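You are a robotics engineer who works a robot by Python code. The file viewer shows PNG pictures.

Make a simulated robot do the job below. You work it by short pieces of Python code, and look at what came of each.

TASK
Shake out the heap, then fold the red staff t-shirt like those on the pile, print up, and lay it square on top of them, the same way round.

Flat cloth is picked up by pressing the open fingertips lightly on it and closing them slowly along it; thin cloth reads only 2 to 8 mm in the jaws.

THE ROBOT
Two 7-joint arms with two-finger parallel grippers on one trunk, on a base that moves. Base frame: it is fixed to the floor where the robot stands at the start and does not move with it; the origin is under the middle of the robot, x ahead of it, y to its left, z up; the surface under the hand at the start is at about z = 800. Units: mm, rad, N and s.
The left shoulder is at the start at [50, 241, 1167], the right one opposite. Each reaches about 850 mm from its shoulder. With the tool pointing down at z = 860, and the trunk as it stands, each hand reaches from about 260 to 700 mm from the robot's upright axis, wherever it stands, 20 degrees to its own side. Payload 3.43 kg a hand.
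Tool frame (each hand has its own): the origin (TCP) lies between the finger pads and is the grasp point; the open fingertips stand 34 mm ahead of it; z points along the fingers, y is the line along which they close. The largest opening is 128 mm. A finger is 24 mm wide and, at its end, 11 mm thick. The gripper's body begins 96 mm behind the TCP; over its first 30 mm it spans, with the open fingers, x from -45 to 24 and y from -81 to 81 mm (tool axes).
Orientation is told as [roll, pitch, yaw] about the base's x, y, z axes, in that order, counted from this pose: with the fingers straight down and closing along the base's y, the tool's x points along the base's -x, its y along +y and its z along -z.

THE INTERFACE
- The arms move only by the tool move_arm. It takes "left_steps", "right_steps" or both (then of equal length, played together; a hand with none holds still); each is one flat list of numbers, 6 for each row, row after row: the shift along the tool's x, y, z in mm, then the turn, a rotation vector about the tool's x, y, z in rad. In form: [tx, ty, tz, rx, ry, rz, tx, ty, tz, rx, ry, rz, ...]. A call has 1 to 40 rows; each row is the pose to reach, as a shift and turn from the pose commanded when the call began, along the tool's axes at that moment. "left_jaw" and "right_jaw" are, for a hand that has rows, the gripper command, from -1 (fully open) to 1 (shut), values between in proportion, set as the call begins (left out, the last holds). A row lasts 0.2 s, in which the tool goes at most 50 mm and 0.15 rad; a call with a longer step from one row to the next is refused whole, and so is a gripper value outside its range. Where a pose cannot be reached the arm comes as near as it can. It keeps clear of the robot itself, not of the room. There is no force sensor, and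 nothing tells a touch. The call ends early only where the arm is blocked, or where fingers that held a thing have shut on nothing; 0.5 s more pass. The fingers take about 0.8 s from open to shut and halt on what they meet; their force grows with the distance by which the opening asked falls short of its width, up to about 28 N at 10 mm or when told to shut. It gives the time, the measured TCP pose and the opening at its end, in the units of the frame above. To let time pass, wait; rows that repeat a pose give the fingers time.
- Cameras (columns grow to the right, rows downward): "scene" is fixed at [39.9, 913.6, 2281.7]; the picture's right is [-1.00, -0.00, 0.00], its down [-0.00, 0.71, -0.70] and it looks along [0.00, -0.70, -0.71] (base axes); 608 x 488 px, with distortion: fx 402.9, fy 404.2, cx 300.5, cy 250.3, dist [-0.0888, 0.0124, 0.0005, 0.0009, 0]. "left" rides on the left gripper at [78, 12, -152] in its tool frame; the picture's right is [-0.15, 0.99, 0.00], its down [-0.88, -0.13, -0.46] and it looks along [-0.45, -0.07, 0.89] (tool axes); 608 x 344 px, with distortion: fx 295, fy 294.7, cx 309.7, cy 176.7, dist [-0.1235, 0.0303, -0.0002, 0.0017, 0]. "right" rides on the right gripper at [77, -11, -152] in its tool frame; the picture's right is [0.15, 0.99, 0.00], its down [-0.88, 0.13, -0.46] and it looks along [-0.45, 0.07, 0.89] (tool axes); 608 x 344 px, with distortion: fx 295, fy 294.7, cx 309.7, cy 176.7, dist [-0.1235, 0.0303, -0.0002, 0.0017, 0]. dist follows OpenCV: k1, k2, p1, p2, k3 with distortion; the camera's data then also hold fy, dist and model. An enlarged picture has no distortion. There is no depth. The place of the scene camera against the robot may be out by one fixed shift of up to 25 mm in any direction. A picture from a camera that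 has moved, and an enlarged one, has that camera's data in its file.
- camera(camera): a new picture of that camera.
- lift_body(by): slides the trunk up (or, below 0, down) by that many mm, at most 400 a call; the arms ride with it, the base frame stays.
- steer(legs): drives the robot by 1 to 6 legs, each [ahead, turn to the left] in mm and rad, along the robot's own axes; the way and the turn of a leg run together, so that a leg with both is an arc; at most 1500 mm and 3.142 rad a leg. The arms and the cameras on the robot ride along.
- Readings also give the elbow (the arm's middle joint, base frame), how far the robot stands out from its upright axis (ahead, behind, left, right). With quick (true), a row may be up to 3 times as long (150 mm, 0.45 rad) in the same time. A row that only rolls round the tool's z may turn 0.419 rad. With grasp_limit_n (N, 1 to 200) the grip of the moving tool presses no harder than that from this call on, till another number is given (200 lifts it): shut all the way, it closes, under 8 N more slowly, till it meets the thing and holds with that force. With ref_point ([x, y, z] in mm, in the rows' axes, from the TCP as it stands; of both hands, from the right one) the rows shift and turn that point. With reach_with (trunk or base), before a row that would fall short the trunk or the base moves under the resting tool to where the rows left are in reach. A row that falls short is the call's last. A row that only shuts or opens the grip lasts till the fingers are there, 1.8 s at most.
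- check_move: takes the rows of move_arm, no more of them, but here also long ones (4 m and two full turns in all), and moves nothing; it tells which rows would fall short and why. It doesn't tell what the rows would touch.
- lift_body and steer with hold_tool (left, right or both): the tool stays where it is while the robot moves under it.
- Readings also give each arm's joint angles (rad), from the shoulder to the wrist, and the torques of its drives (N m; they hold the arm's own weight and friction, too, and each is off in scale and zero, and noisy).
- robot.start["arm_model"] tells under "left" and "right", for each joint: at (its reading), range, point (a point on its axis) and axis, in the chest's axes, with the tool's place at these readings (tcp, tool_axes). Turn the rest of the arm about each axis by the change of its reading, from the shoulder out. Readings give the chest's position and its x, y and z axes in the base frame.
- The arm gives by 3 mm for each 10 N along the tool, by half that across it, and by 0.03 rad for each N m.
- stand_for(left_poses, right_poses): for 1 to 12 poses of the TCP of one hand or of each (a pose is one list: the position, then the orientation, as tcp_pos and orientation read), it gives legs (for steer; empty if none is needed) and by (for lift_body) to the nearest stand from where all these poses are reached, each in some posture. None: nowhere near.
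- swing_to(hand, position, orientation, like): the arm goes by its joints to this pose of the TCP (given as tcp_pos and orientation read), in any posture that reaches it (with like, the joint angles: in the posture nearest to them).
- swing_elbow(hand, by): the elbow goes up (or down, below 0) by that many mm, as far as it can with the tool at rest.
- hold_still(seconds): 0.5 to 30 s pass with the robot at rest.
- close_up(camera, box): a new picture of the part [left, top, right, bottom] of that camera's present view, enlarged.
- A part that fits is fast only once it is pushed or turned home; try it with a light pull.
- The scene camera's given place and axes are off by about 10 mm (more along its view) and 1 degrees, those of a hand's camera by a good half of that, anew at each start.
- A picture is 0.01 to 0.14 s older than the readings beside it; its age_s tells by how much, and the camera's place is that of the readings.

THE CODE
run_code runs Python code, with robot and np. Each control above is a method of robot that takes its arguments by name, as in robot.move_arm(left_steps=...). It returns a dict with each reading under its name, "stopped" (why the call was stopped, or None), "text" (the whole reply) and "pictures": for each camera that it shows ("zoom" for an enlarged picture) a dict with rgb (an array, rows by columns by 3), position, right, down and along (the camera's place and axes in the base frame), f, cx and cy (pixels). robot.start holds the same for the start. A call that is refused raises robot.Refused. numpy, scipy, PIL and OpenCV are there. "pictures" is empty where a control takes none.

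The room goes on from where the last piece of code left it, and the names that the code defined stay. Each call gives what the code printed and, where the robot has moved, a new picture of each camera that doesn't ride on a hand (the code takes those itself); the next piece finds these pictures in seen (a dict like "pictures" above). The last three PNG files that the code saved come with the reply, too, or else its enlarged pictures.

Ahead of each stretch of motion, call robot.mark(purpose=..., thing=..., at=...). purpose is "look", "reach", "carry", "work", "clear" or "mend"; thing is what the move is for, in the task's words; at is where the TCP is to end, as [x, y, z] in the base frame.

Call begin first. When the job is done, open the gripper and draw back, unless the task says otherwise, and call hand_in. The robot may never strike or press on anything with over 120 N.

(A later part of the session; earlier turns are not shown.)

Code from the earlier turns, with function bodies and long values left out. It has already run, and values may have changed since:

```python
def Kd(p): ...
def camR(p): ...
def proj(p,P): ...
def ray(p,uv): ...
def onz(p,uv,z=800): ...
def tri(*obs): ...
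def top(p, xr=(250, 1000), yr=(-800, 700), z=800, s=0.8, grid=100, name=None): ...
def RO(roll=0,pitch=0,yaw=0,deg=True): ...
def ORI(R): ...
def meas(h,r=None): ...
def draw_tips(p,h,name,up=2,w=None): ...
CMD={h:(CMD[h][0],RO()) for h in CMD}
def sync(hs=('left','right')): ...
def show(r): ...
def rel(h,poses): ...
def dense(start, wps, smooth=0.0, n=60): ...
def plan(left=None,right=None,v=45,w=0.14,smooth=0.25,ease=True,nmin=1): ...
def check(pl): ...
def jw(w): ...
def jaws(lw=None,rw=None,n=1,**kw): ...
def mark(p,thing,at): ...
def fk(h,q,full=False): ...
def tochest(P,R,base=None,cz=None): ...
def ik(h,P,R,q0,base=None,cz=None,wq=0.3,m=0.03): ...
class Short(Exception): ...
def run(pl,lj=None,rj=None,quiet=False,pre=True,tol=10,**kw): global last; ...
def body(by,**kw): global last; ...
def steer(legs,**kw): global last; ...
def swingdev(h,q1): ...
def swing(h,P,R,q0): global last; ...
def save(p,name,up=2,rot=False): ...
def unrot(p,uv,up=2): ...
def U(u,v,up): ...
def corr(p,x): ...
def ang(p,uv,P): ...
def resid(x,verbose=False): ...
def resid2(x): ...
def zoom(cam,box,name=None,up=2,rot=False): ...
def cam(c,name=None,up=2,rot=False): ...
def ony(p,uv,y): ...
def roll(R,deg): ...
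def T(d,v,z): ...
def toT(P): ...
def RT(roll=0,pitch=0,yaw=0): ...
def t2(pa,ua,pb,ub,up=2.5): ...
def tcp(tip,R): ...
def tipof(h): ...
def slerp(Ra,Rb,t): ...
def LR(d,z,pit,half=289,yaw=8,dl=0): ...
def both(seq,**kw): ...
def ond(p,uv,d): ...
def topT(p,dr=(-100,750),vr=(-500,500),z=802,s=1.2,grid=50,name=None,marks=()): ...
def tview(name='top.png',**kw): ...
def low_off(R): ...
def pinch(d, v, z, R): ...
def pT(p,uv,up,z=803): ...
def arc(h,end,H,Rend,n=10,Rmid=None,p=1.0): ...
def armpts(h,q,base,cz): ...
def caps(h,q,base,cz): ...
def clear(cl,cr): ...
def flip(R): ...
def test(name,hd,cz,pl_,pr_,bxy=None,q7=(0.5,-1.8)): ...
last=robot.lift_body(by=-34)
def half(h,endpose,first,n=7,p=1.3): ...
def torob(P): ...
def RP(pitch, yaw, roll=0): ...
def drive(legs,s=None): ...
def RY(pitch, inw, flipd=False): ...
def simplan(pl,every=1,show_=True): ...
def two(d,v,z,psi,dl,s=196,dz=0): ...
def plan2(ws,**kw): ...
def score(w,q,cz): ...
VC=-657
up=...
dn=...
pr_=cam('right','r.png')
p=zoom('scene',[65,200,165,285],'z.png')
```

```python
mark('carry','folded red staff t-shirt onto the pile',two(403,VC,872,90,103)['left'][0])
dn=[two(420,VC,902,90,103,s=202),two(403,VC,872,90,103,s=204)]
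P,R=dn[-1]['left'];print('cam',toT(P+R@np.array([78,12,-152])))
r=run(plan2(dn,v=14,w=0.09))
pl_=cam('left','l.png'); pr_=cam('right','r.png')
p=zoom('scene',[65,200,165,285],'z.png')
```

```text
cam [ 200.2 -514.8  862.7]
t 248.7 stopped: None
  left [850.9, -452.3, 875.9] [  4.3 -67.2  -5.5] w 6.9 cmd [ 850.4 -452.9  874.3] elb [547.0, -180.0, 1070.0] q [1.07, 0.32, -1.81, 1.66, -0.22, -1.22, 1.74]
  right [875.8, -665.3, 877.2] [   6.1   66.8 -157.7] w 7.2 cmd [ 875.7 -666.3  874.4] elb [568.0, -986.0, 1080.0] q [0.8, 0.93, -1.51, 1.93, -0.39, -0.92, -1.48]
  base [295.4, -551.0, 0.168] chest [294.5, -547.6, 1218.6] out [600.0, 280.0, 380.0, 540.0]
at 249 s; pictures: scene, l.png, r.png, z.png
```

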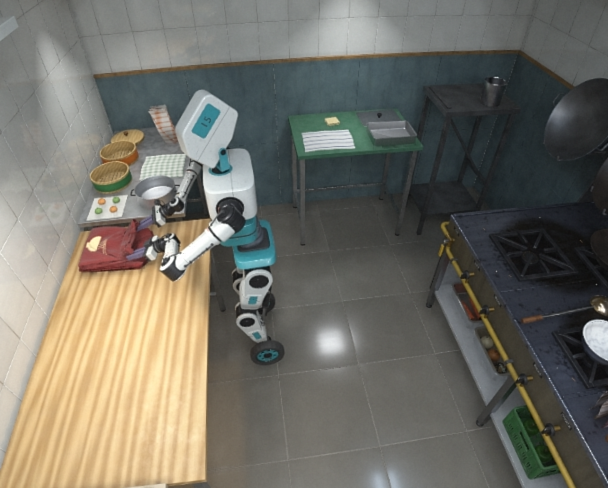

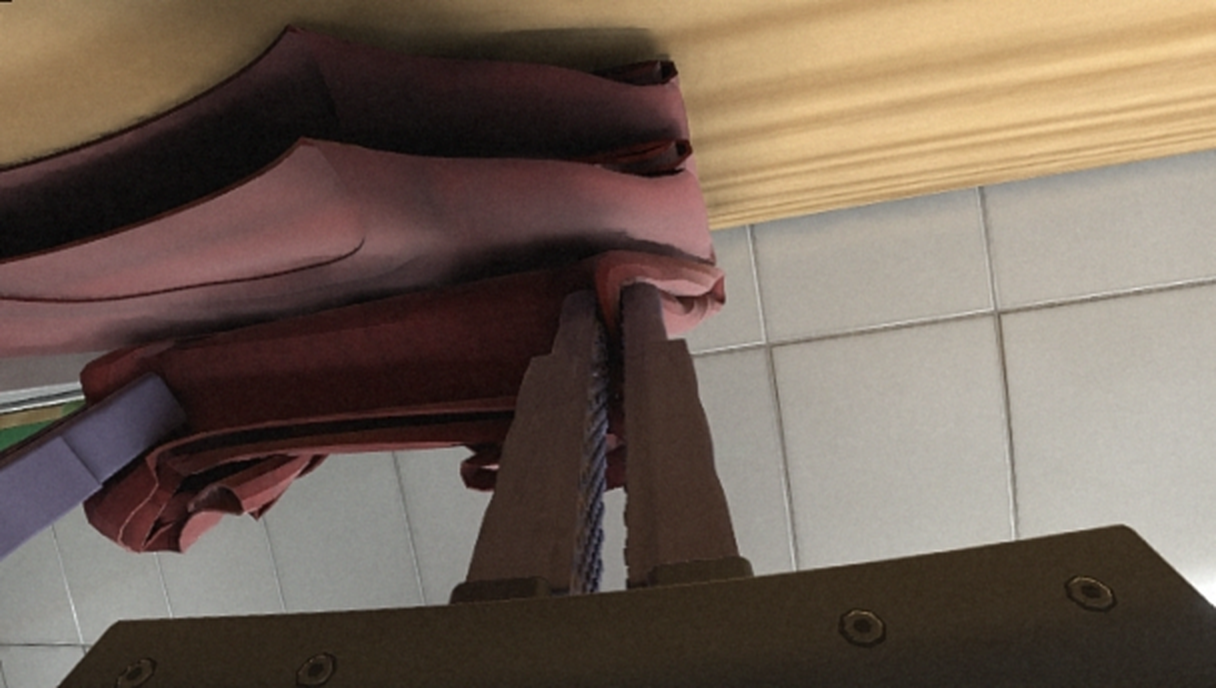

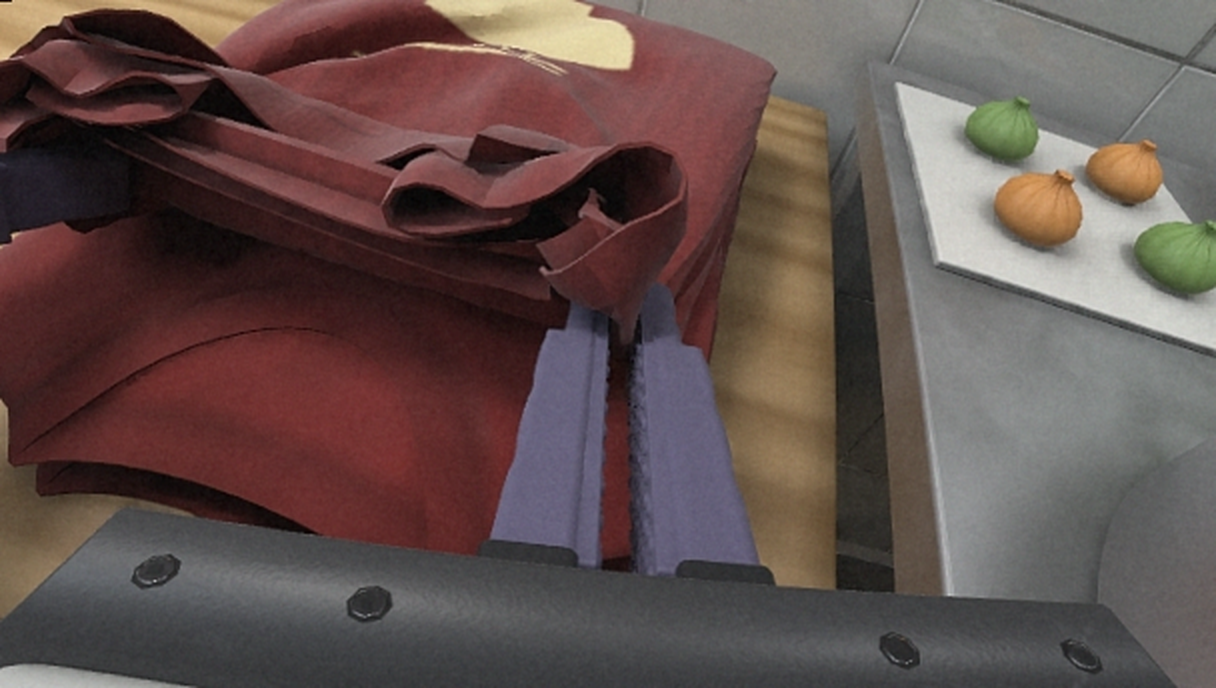

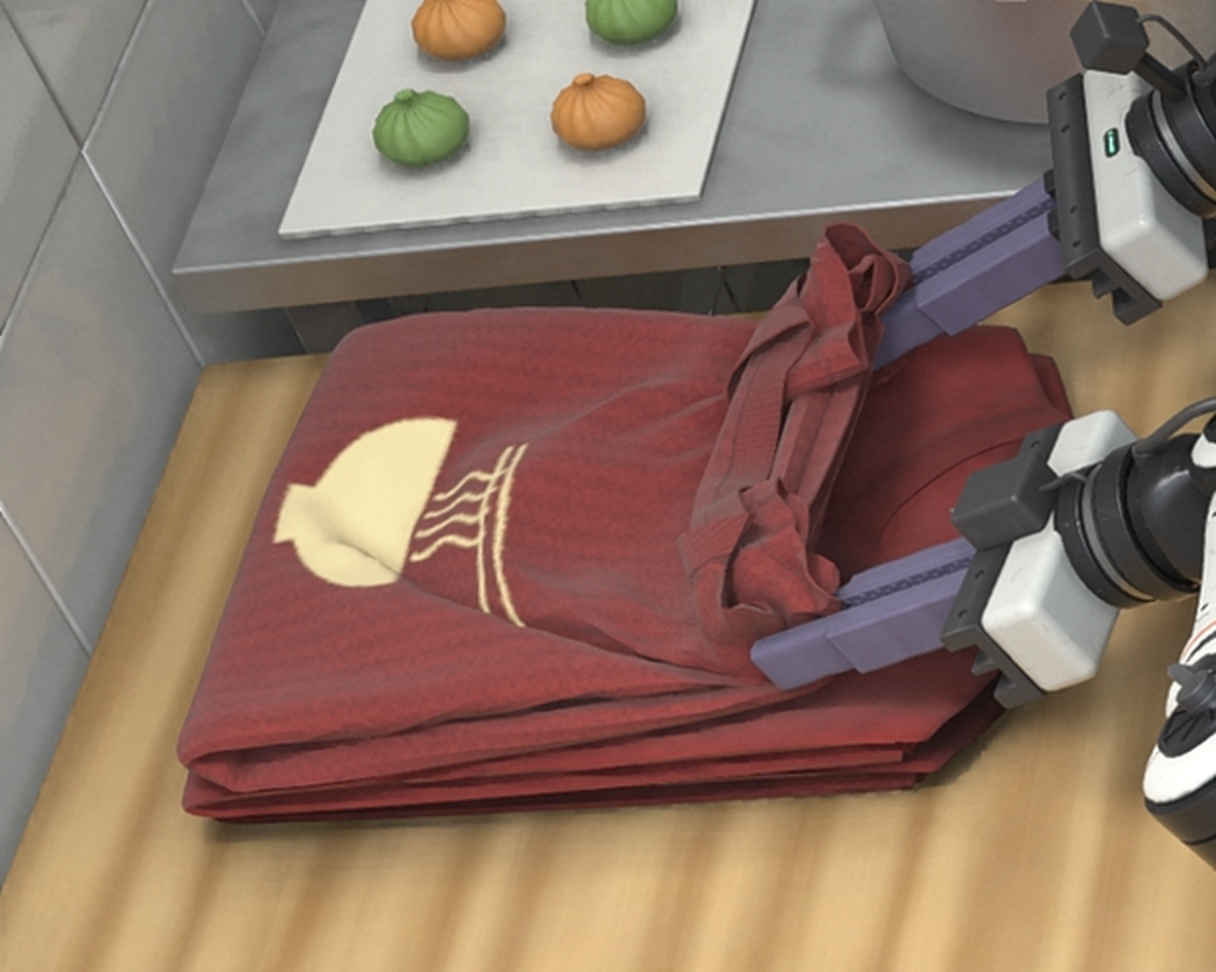

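```python
for nm,a,b in [('right corner',(345,335),(775,72)),('bowl rim R',(456,420),(631,68)),('chop R',(527,447),(566,73)),('chop R2',(511,446),(562,66))]:
    X,e=tri((p,U(*a,2)),(pr_,U(*b,2)));print(nm,np.round(toT(X)),e)
X,e=tri((p,U(182,760,2)),(pl_,U(725,295,2)));print('left corner',np.round(toT(X)),e)
topT(p,dr=(250,720),vr=(-860,-440),z=858,s=2.2,name='t.png')
z1=zoom('left',[180,60,420,200],'l.png')
```

```text
right corner [ 635. -799.  857.] [3.4, 3.4]
bowl rim R [ 566. -721.  866.] [3.7, 3.7]
chop R [ 529. -695.  870.] [5.5, 5.5]
chop R2 [ 534. -692.  872.] [4.0, 4.0]
left corner [ 638. -522.  858.] [0.7, 0.7]
at 249 s; pictures: t.png, l.png
```

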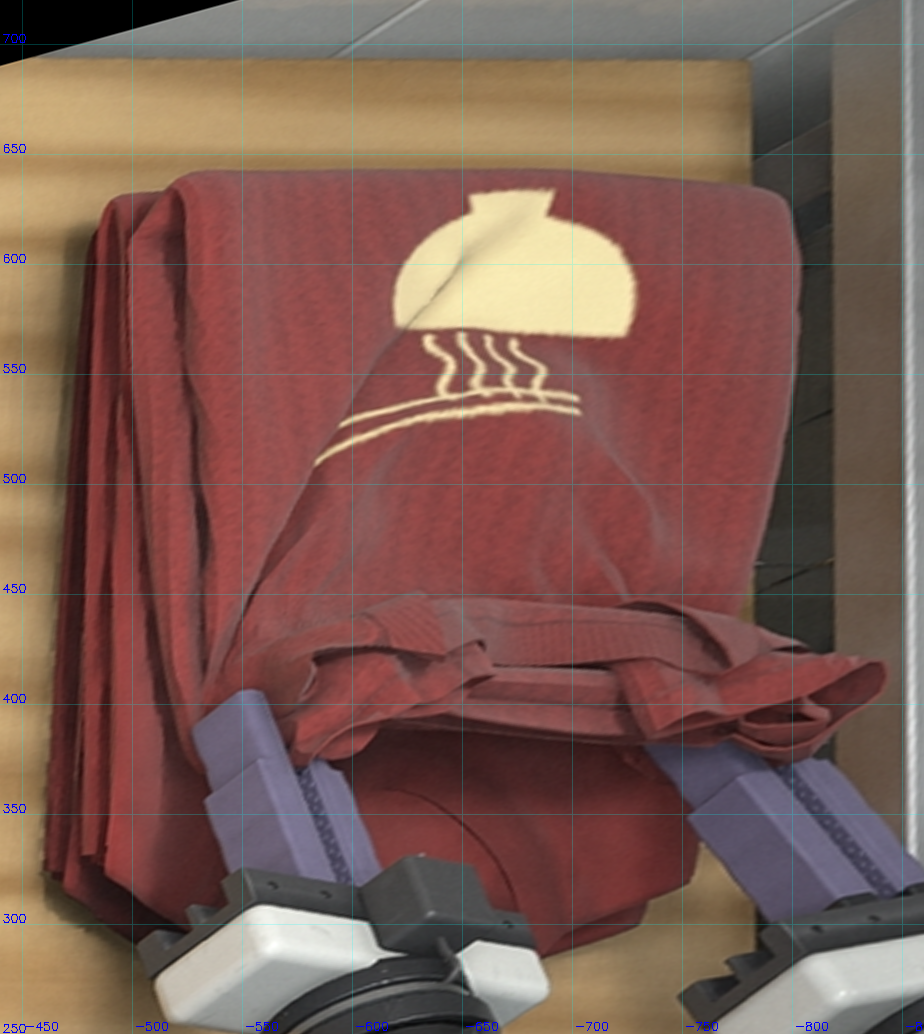

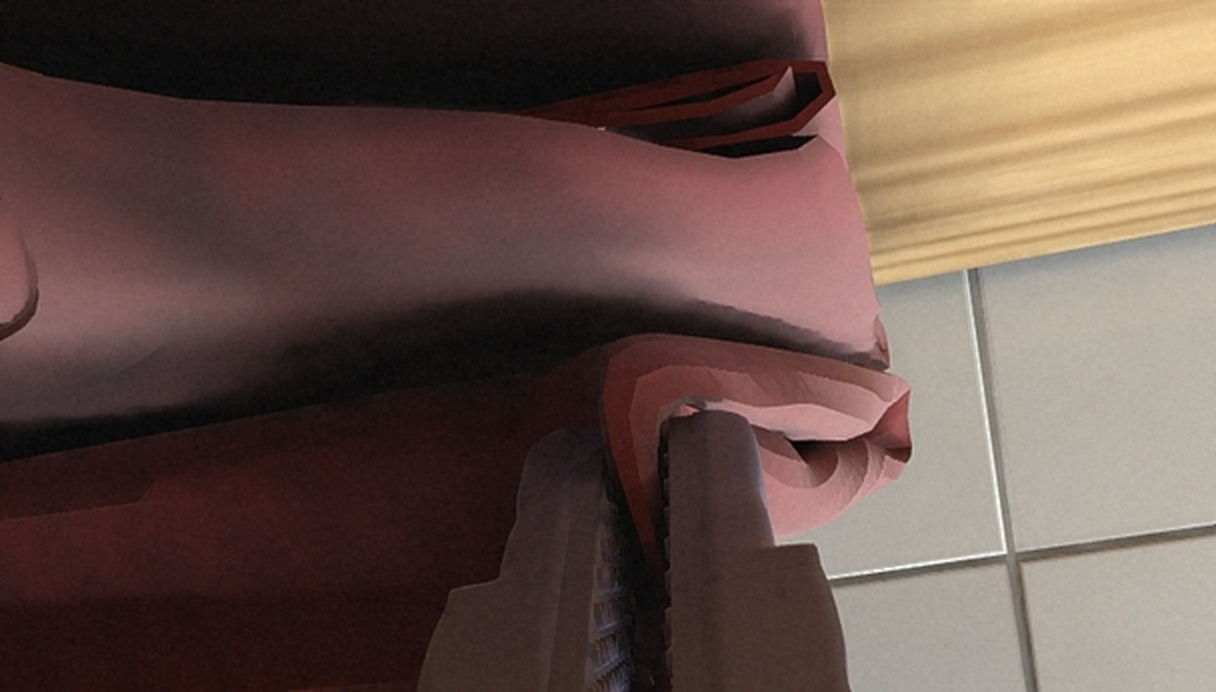

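```python
wd=[two(385,VC,873,90,103,s=210),two(340,VC,874,90,102,s=226),two(290,VC,878,90,98,s=236),two(262,VC,900,90,88,s=240)]
mark('clear','folded red staff t-shirt',wd[-1]['left'][0])
jaws(lw=34,rw=34)
p0=zoom('scene',[65,200,165,285],'z0.png')
r=run(plan2(wd,v=14,w=0.09))
pl_=cam('left'); pr_=cam('right','r.png')
p=zoom('scene',[65,200,165,285],'z.png')
```

```text
t 250.5 stopped: None
  left [850.8, -452.5, 875.8] [  4.3 -67.2  -5. ] w 33.9 cmd [ 850.4 -452.9  874.3] elb [547.0, -182.0, 1069.0] q [1.07, 0.31, -1.81, 1.66, -0.22, -1.23, 1.74]
  right [875.3, -666.6, 876.0] [   6.1   66.8 -158.1] w 34.2 cmd [ 875.7 -666.3  874.4] elb [568.0, -985.0, 1079.0] q [0.8, 0.93, -1.51, 1.93, -0.39, -0.93, -1.48]
  base [295.4, -551.0, 0.168] chest [294.5, -547.7, 1218.6] out [600.0, 280.0, 380.0, 540.0]
t 253.5 stopped: None
  left [710.1, -450.6, 912.2] [ -0.4 -52.2  -1.2] w 33.9 cmd [ 710.  -451.4  911.5] elb [530.0, -145.0, 1075.0] q [1.06, 0.44, -1.74, 2.21, 0.06, -1.59, 1.62]
  right [739.2, -700.3, 913.4] [  -0.3   52.1 -163.6] w 34.2 cmd [ 739.6 -700.4  911.5] elb [520.0, -1043.0, 1132.0] q [0.78, 1.23, -1.51, 2.47, -0.07, -1.14, -1.64]
  base [295.4, -551.0, 0.168] chest [294.6, -547.6, 1219.1] out [460.0, 280.0, 420.0, 580.0]
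at 253 s; pictures: scene, z0.png, r.png, z.png
```

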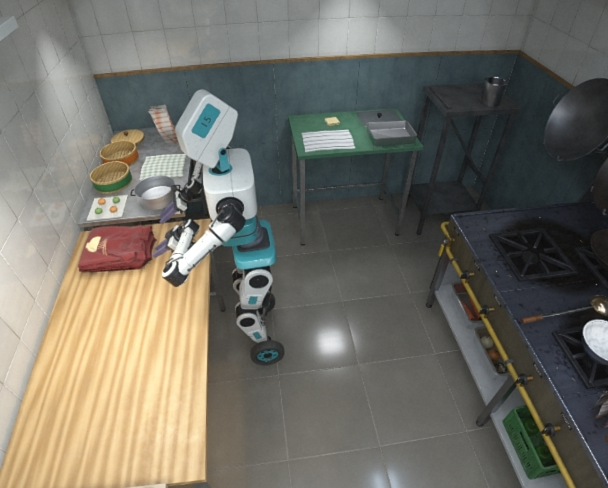

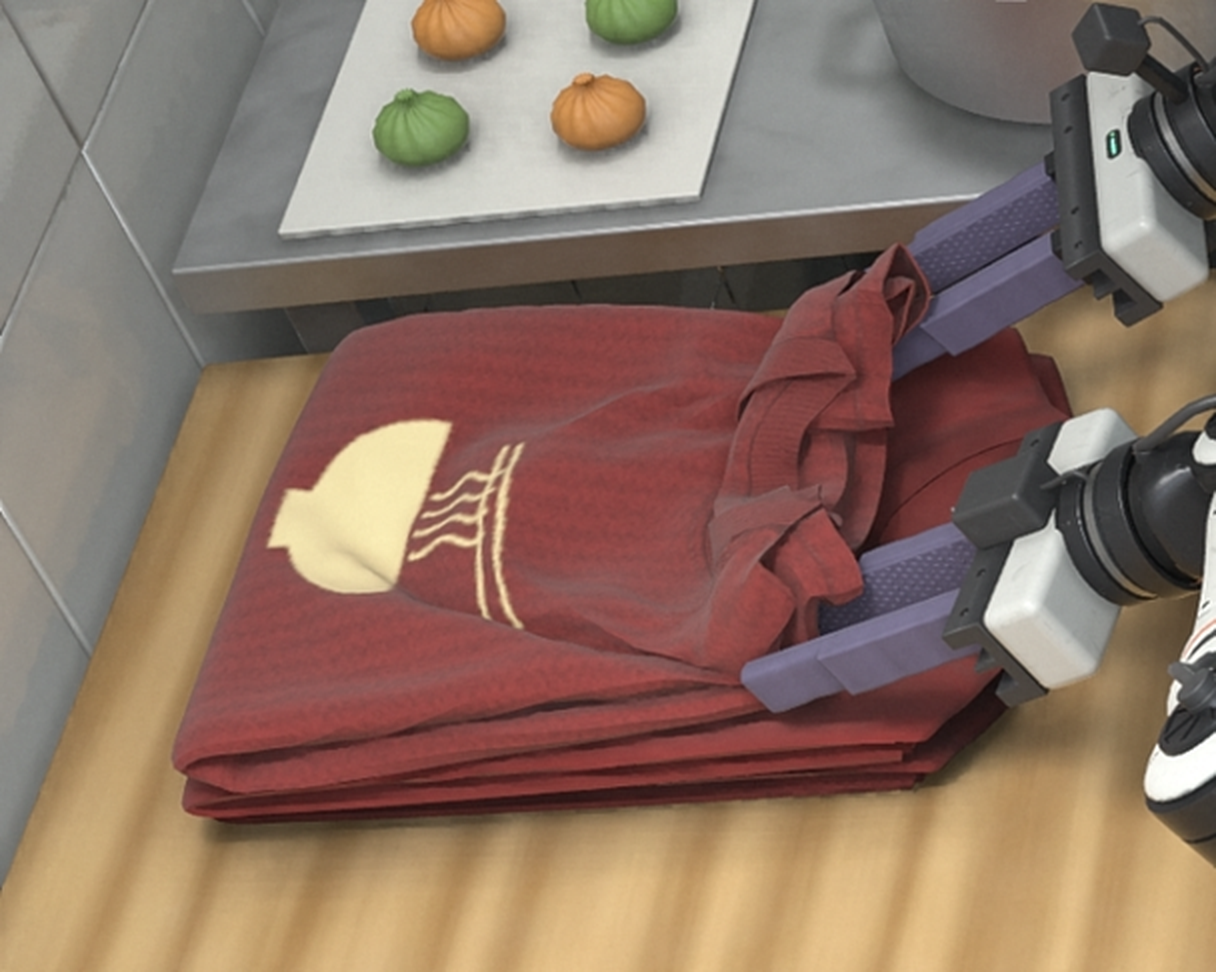

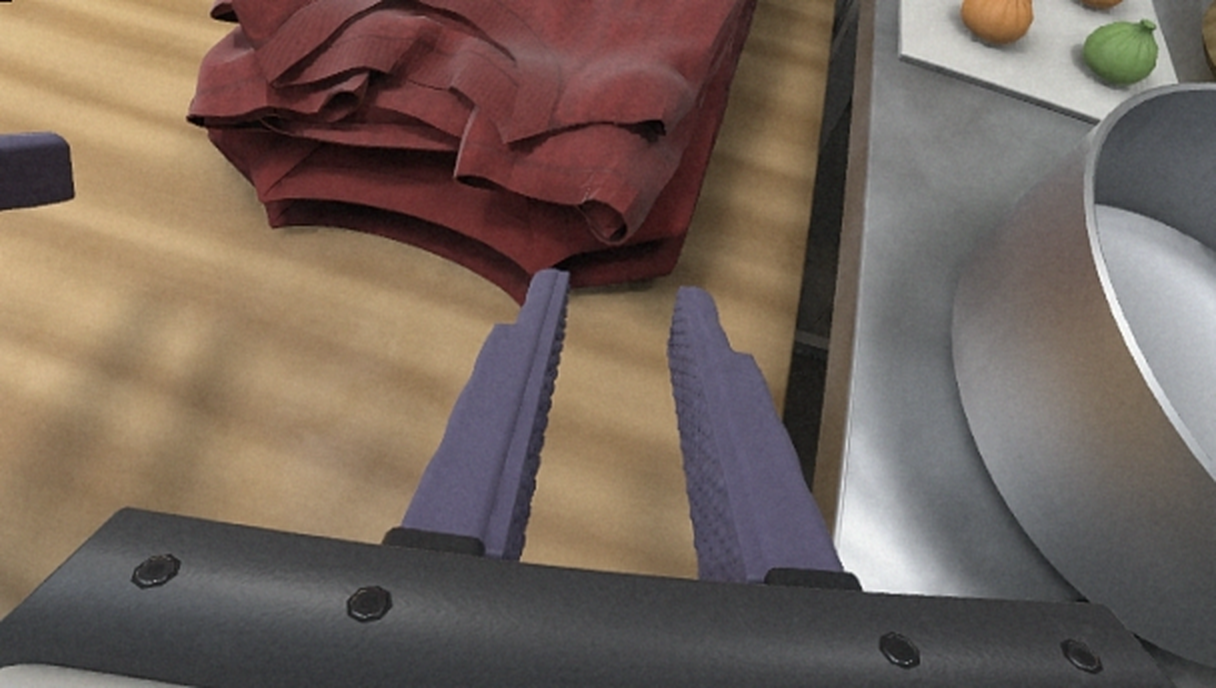

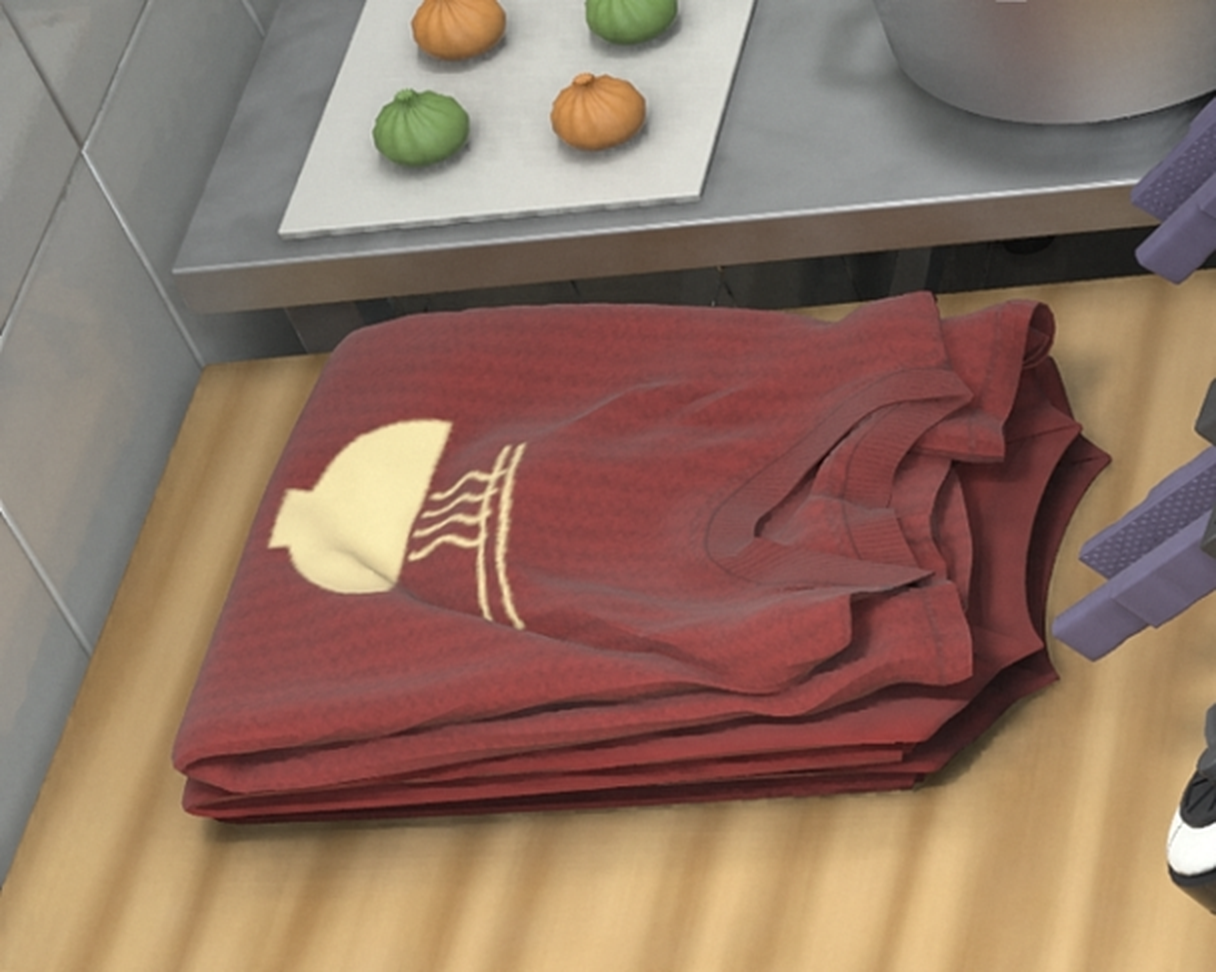

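```python
save(pl_,'l.png',2) if False else None
pl_=cam('left','l.png')
topT(p,dr=(250,720),vr=(-860,-440),z=855,s=2.2,name='t.png')
for nm,a,b in [('R shoulder',(933,293),(667,128)),('R collar tip',(972,400),(507,143)),('L collar tip',(933,573),(270,82)),('R hem corner',(1040,303),(630,235)),('R flap inner',(1003,457),(457,176)),('L hem corner',(970,682),(190,119)),('L flap inner',(957,585),(358,92))]:
    X,e=tri((p,U(*a,2)),(pr_,U(*b,2)));print(nm,np.round(toT(X)),e)
p2=zoom('scene',[115,218,165,275],'z.png')
```

```text
R shoulder [ 358. -770.  873.] [3.4, 3.4]
R collar tip [ 335. -704.  862.] [4.0, 4.0]
L collar tip [ 335. -587.  865.] [3.6, 3.6]
R hem corner [ 310. -769.  859.] [0.6, 0.6]
R flap inner [ 323. -682.  844.] [4.3, 4.3]
L hem corner [ 319. -539.  843.] [4.3, 4.3]
L flap inner [ 346. -613.  841.] [16.4, 16.4]
at 253 s; pictures: l.png, t.png, z.png
```

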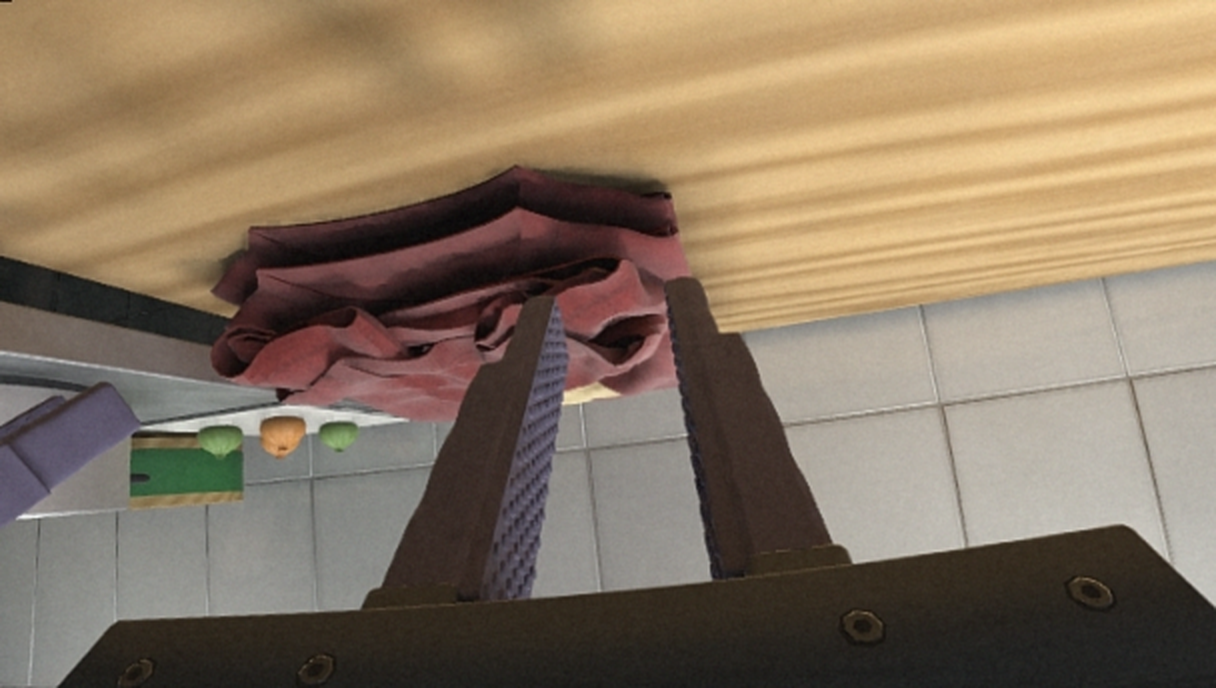

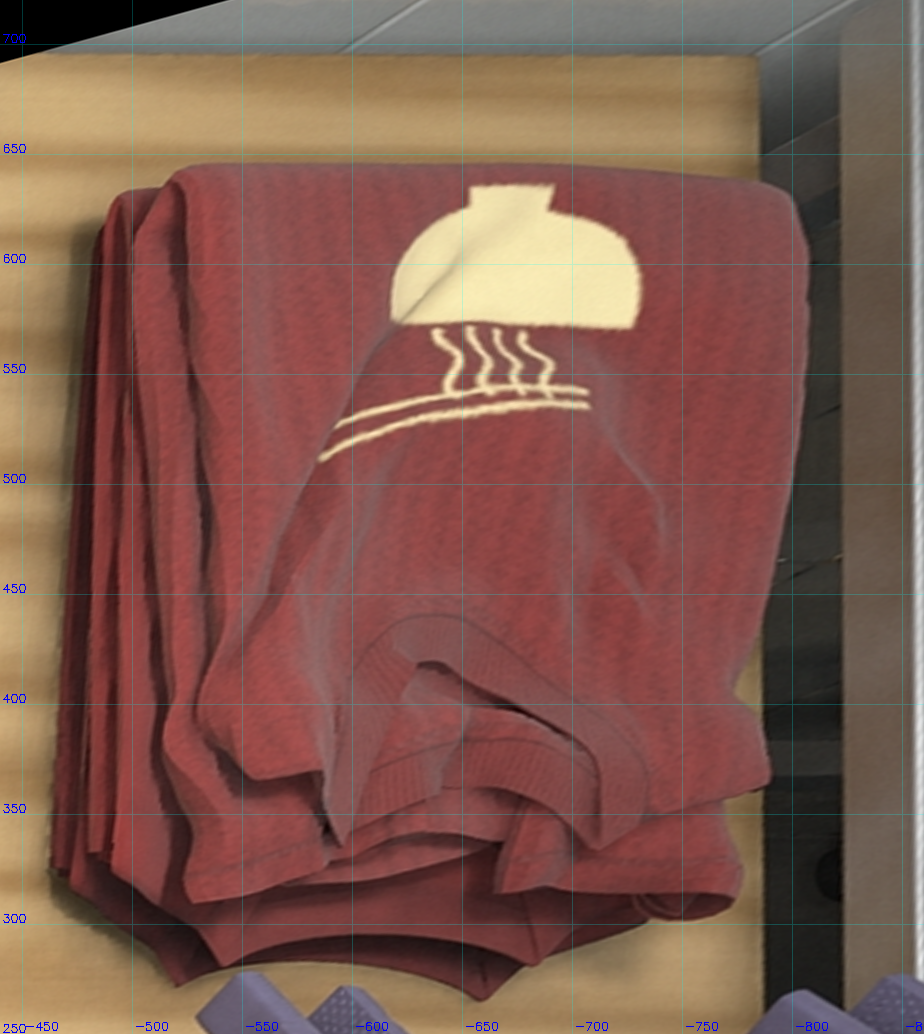

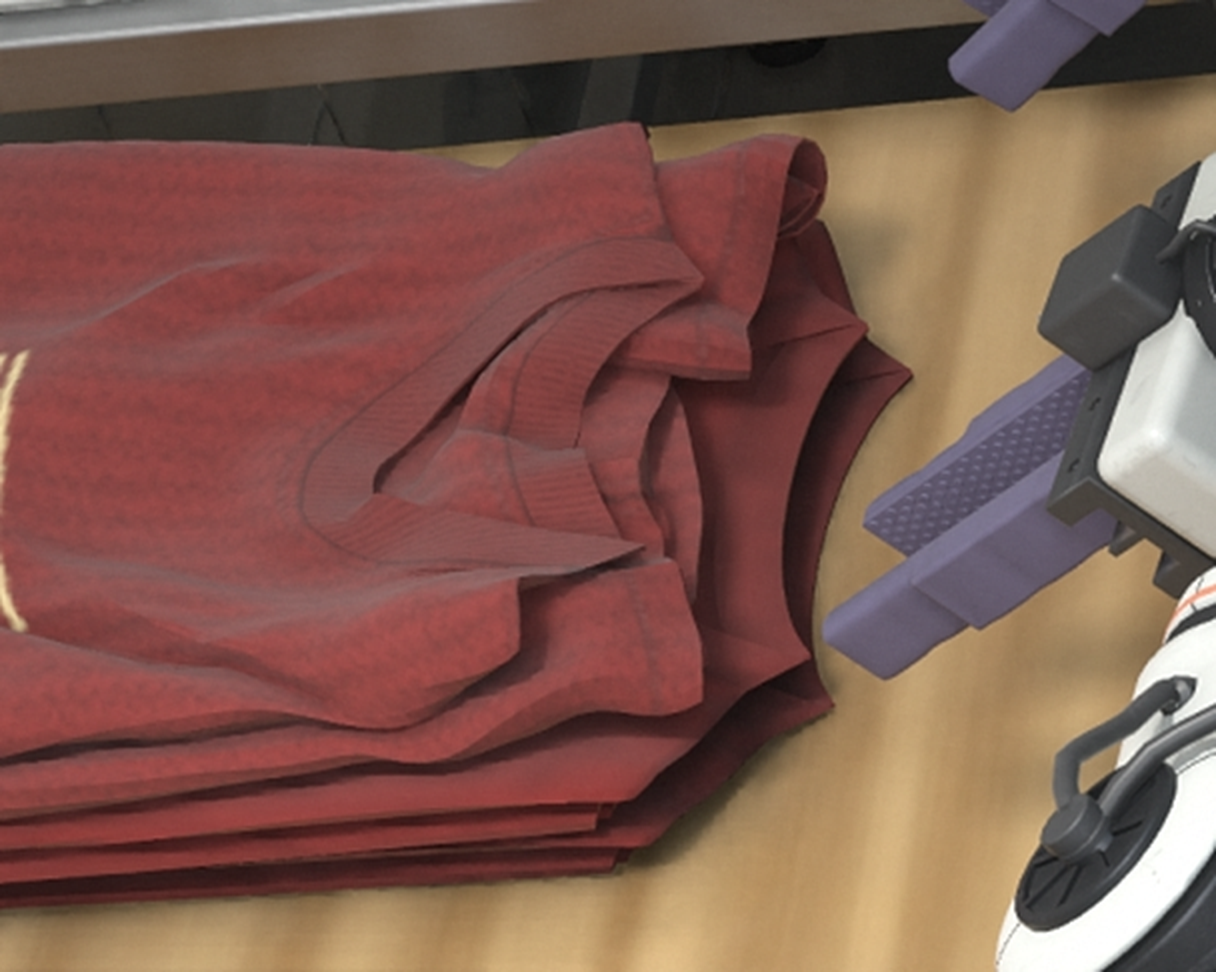

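```python
zl=zoom('left',[100,70,360,220],'l.png'); zr=zoom('right',[85,0,385,160],'r.png')
for nm,a,b in [('L sh corner',(520,648),(215,17)),('L sh pleat',(522,578),(243,23))]:
    X,e=tri((p2,U(*a,2)),(pr_,U(*b,2)));print(nm,np.round(toT(X)),e)
```

```text
L sh corner [ 361. -542.  872.] [3.7, 3.7]
L sh pleat [ 360. -563.  878.] [0.8, 0.8]
at 253 s; pictures: l.png, r.png
```

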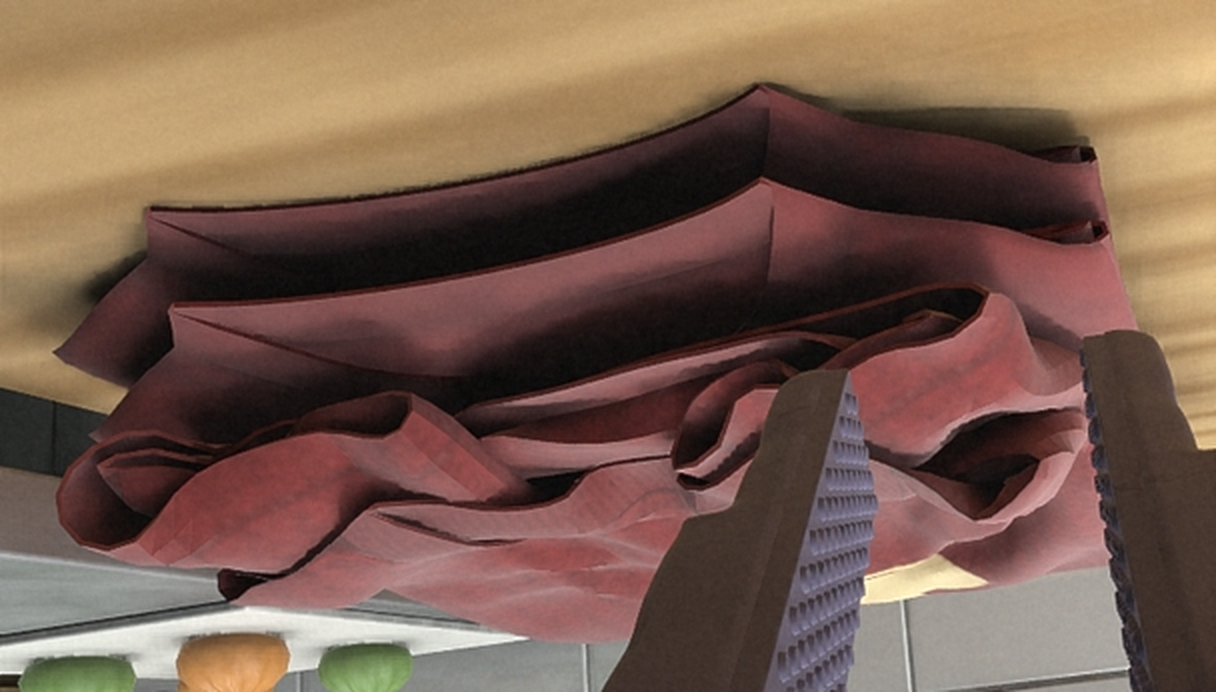

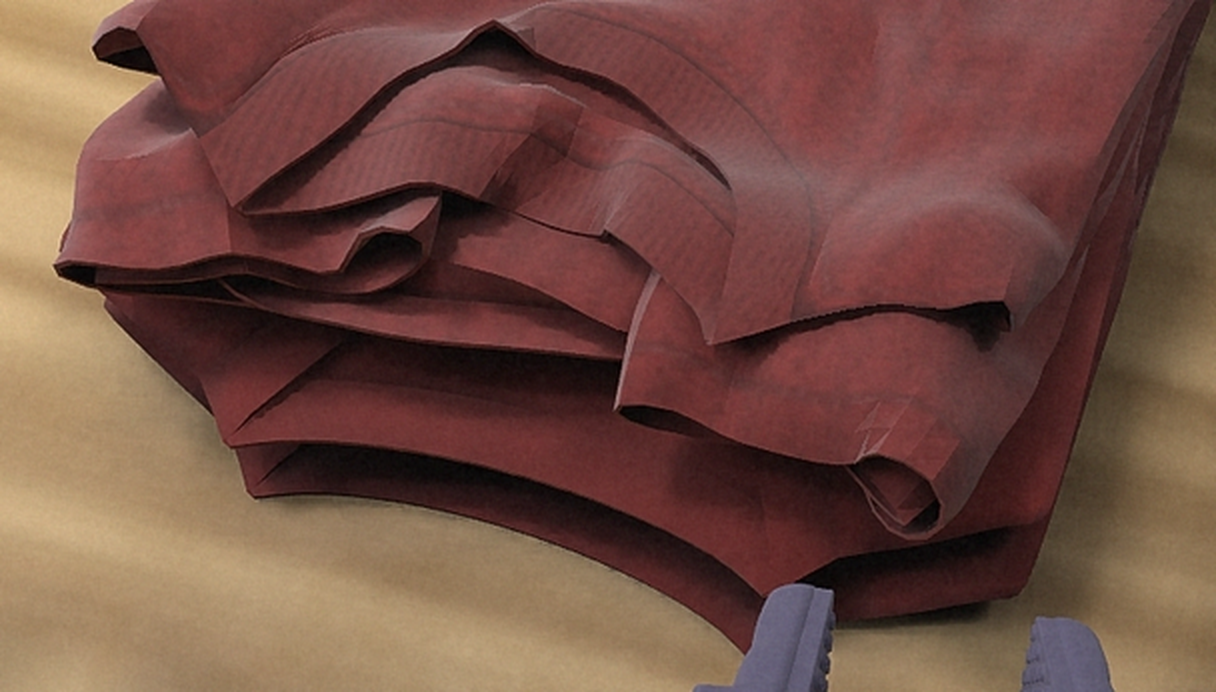

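```python
SL=RY(-4,-8);SR=RY(-4,8,True)
L=[tcp(T(330,-552,915),slerp(CMD['left'][1],SL,0.55)),tcp(T(384,-566,895),SL),tcp(T(384,-564,868),SL),tcp(T(382,-560,843),SL)]
Rr=[tcp(T(330,-762,915),slerp(CMD['right'][1],SR,0.55)),tcp(T(382,-747,895),SR),tcp(T(382,-749,868),SR),tcp(T(380,-752,843),SR)]
pl=plan(left=L,right=Rr,v=22,w=0.12)
simplan(pl,3)
c=check(pl)
```

```text
0 [ 1.1  0.5 -1.7  2.2  0.2 -1.6  1.6] [ 0.8  1.2 -1.5  2.4  0.1 -1.1 -1.7] [0.0, 0.0] (93, 3, 3)
3 [ 1.2  0.4 -1.4  1.9  0.7 -1.5  1.3] [ 1.1  1.  -1.3  2.2  0.8 -1.2 -2. ] [0.0, 0.0] (70, 3, 3)
6 [ 1.3  0.2 -1.3  1.3  1.1 -1.5  1. ] [ 1.2  0.8 -1.3  1.6  1.3 -1.4 -2.3] [0.0, 0.0] (48, 3, 3)
9 [ 1.2  0.1 -1.3  0.9  1.2 -1.4  0.8] [ 1.2  0.6 -1.3  1.3  1.3 -1.4 -2.4] [0.0, 0.0] (48, 3, 3)
10 [ 1.2  0.1 -1.3  0.9  1.2 -1.4  0.8] [ 1.2  0.6 -1.3  1.3  1.3 -1.4 -2.4] [0.0, 0.0] (51, 3, 3)
every row is in reach
at 253 s; pictures: scene
```

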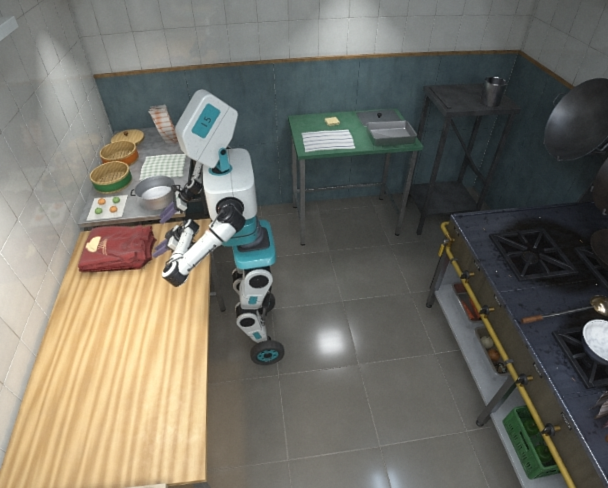

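```python
mark('work','smooth the shoulders of the folded red staff t-shirt',L[-1][0])
r=run(pl,lj=jw(12),rj=jw(12))
print(last['left_joint torques'],last['right_joint torques'])
pl_=cam('left','l.png'); pr_=cam('right','r.png')
p=zoom('scene',[65,200,165,285],'z.png')
```

```text
t 256.1 stopped: None
  left [863.9, -457.7, 882.7] [-8.  -4.4  6.4] w 11.4 cmd [ 863.2 -456.5  876.6] elb [596.0, -257.0, 1125.0] q [1.25, 0.04, -1.31, 0.92, 1.22, -1.41, 0.76]
  right [884.7, -655.8, 882.8] [  -8.1    4.3 -173.2] w 12.0 cmd [ 884.8 -656.9  876.6] elb [658.0, -900.0, 1136.0] q [1.23, 0.64, -1.35, 1.32, 1.36, -1.37, -2.44]
  base [295.4, -551.0, 0.168] chest [293.4, -547.6, 1218.4] out [650.0, 280.0, 310.0, 480.0]
[9.87, 0.29, 1.83, 1.63, 0.04, -0.48, 0.08] [12.27, 2.52, 4.77, 0.78, -0.18, -0.16, -0.06]
at 256 s; pictures: scene, l.png, r.png, z.png
```

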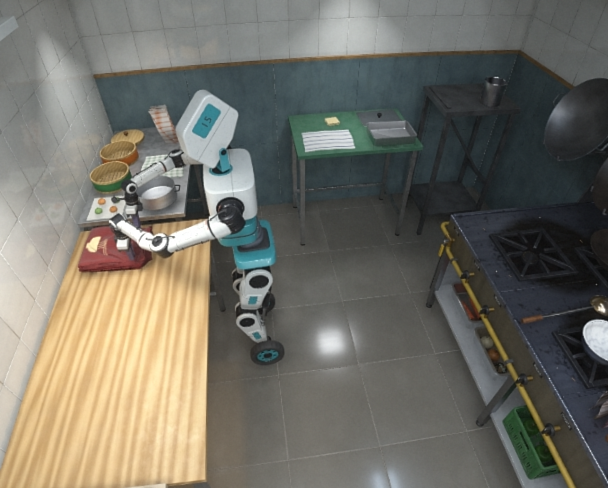

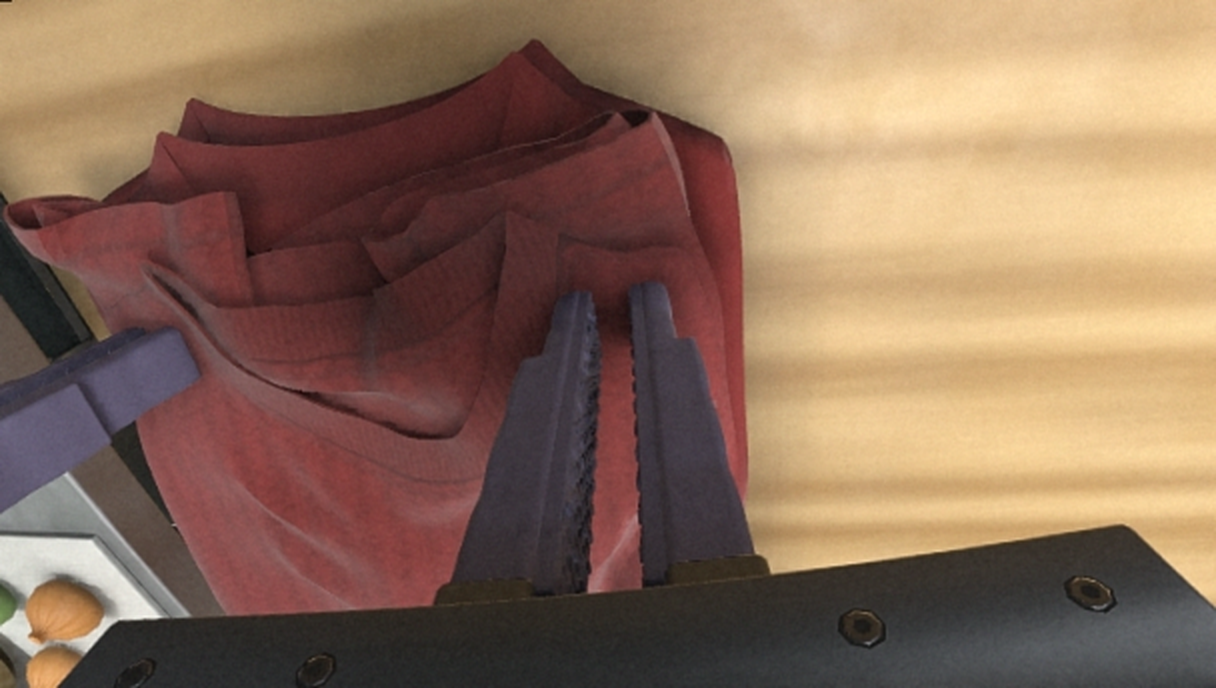

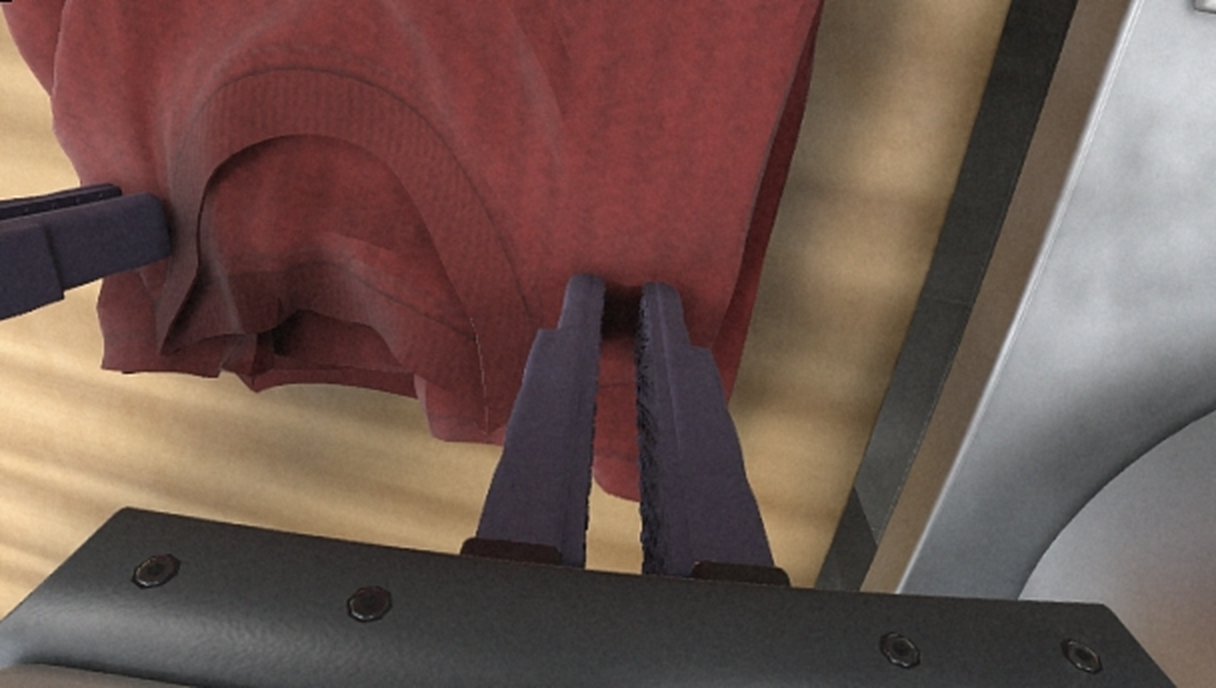

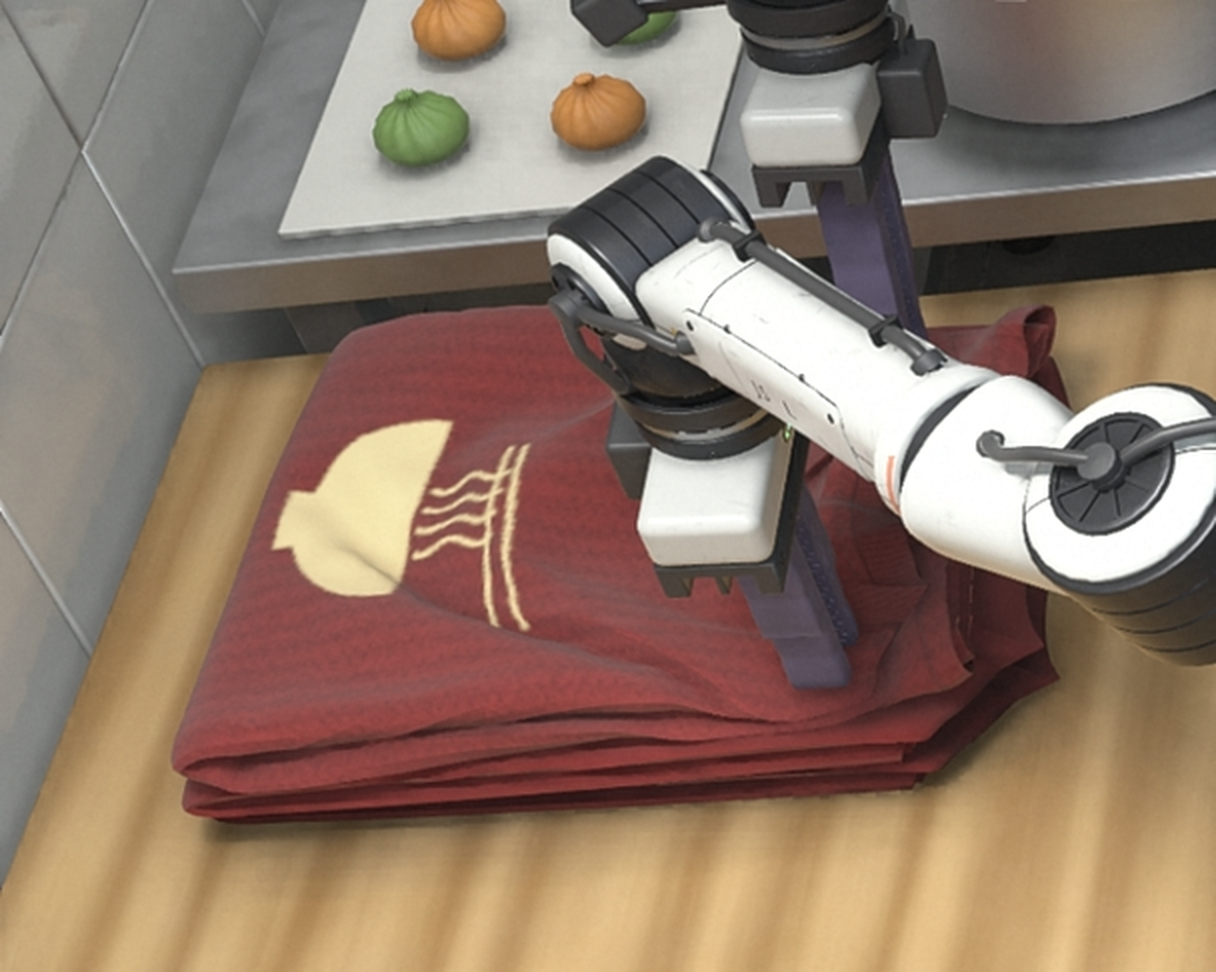

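```python
L=[tcp(T(382,-560,848),SL),tcp(T(368,-552,847.5),SL),tcp(T(353,-545,847),SL)]
Rr=[tcp(T(380,-752,848),SR),tcp(T(366,-760,847.5),SR),tcp(T(351,-767,847),SR)]
r=run(plan(left=L,right=Rr,v=6,smooth=0.1))
pl_=cam('left','l.png'); pr_=cam('right','r.png')
p=zoom('scene',[65,200,165,285],'z.png')
```

```text
t 258.2 stopped: None
  left [833.4, -444.9, 882.3] [-7.8 -4.1  6.6] w 11.7 cmd [ 832.6 -445.   880.6] elb [585.0, -219.0, 1119.0] q [1.22, 0.17, -1.33, 1.16, 1.22, -1.44, 0.88]
  right [857.6, -675.7, 882.8] [  -7.9    4.1 -173.3] w 12.3 cmd [ 857.7 -675.1  880.6] elb [642.0, -931.0, 1137.0] q [1.2, 0.74, -1.35, 1.49, 1.35, -1.37, -2.38]
  base [295.4, -551.0, 0.168] chest [294.5, -547.6, 1219.6] out [620.0, 280.0, 340.0, 500.0]
at 258 s; pictures: scene, l.png, r.png, z.png
```

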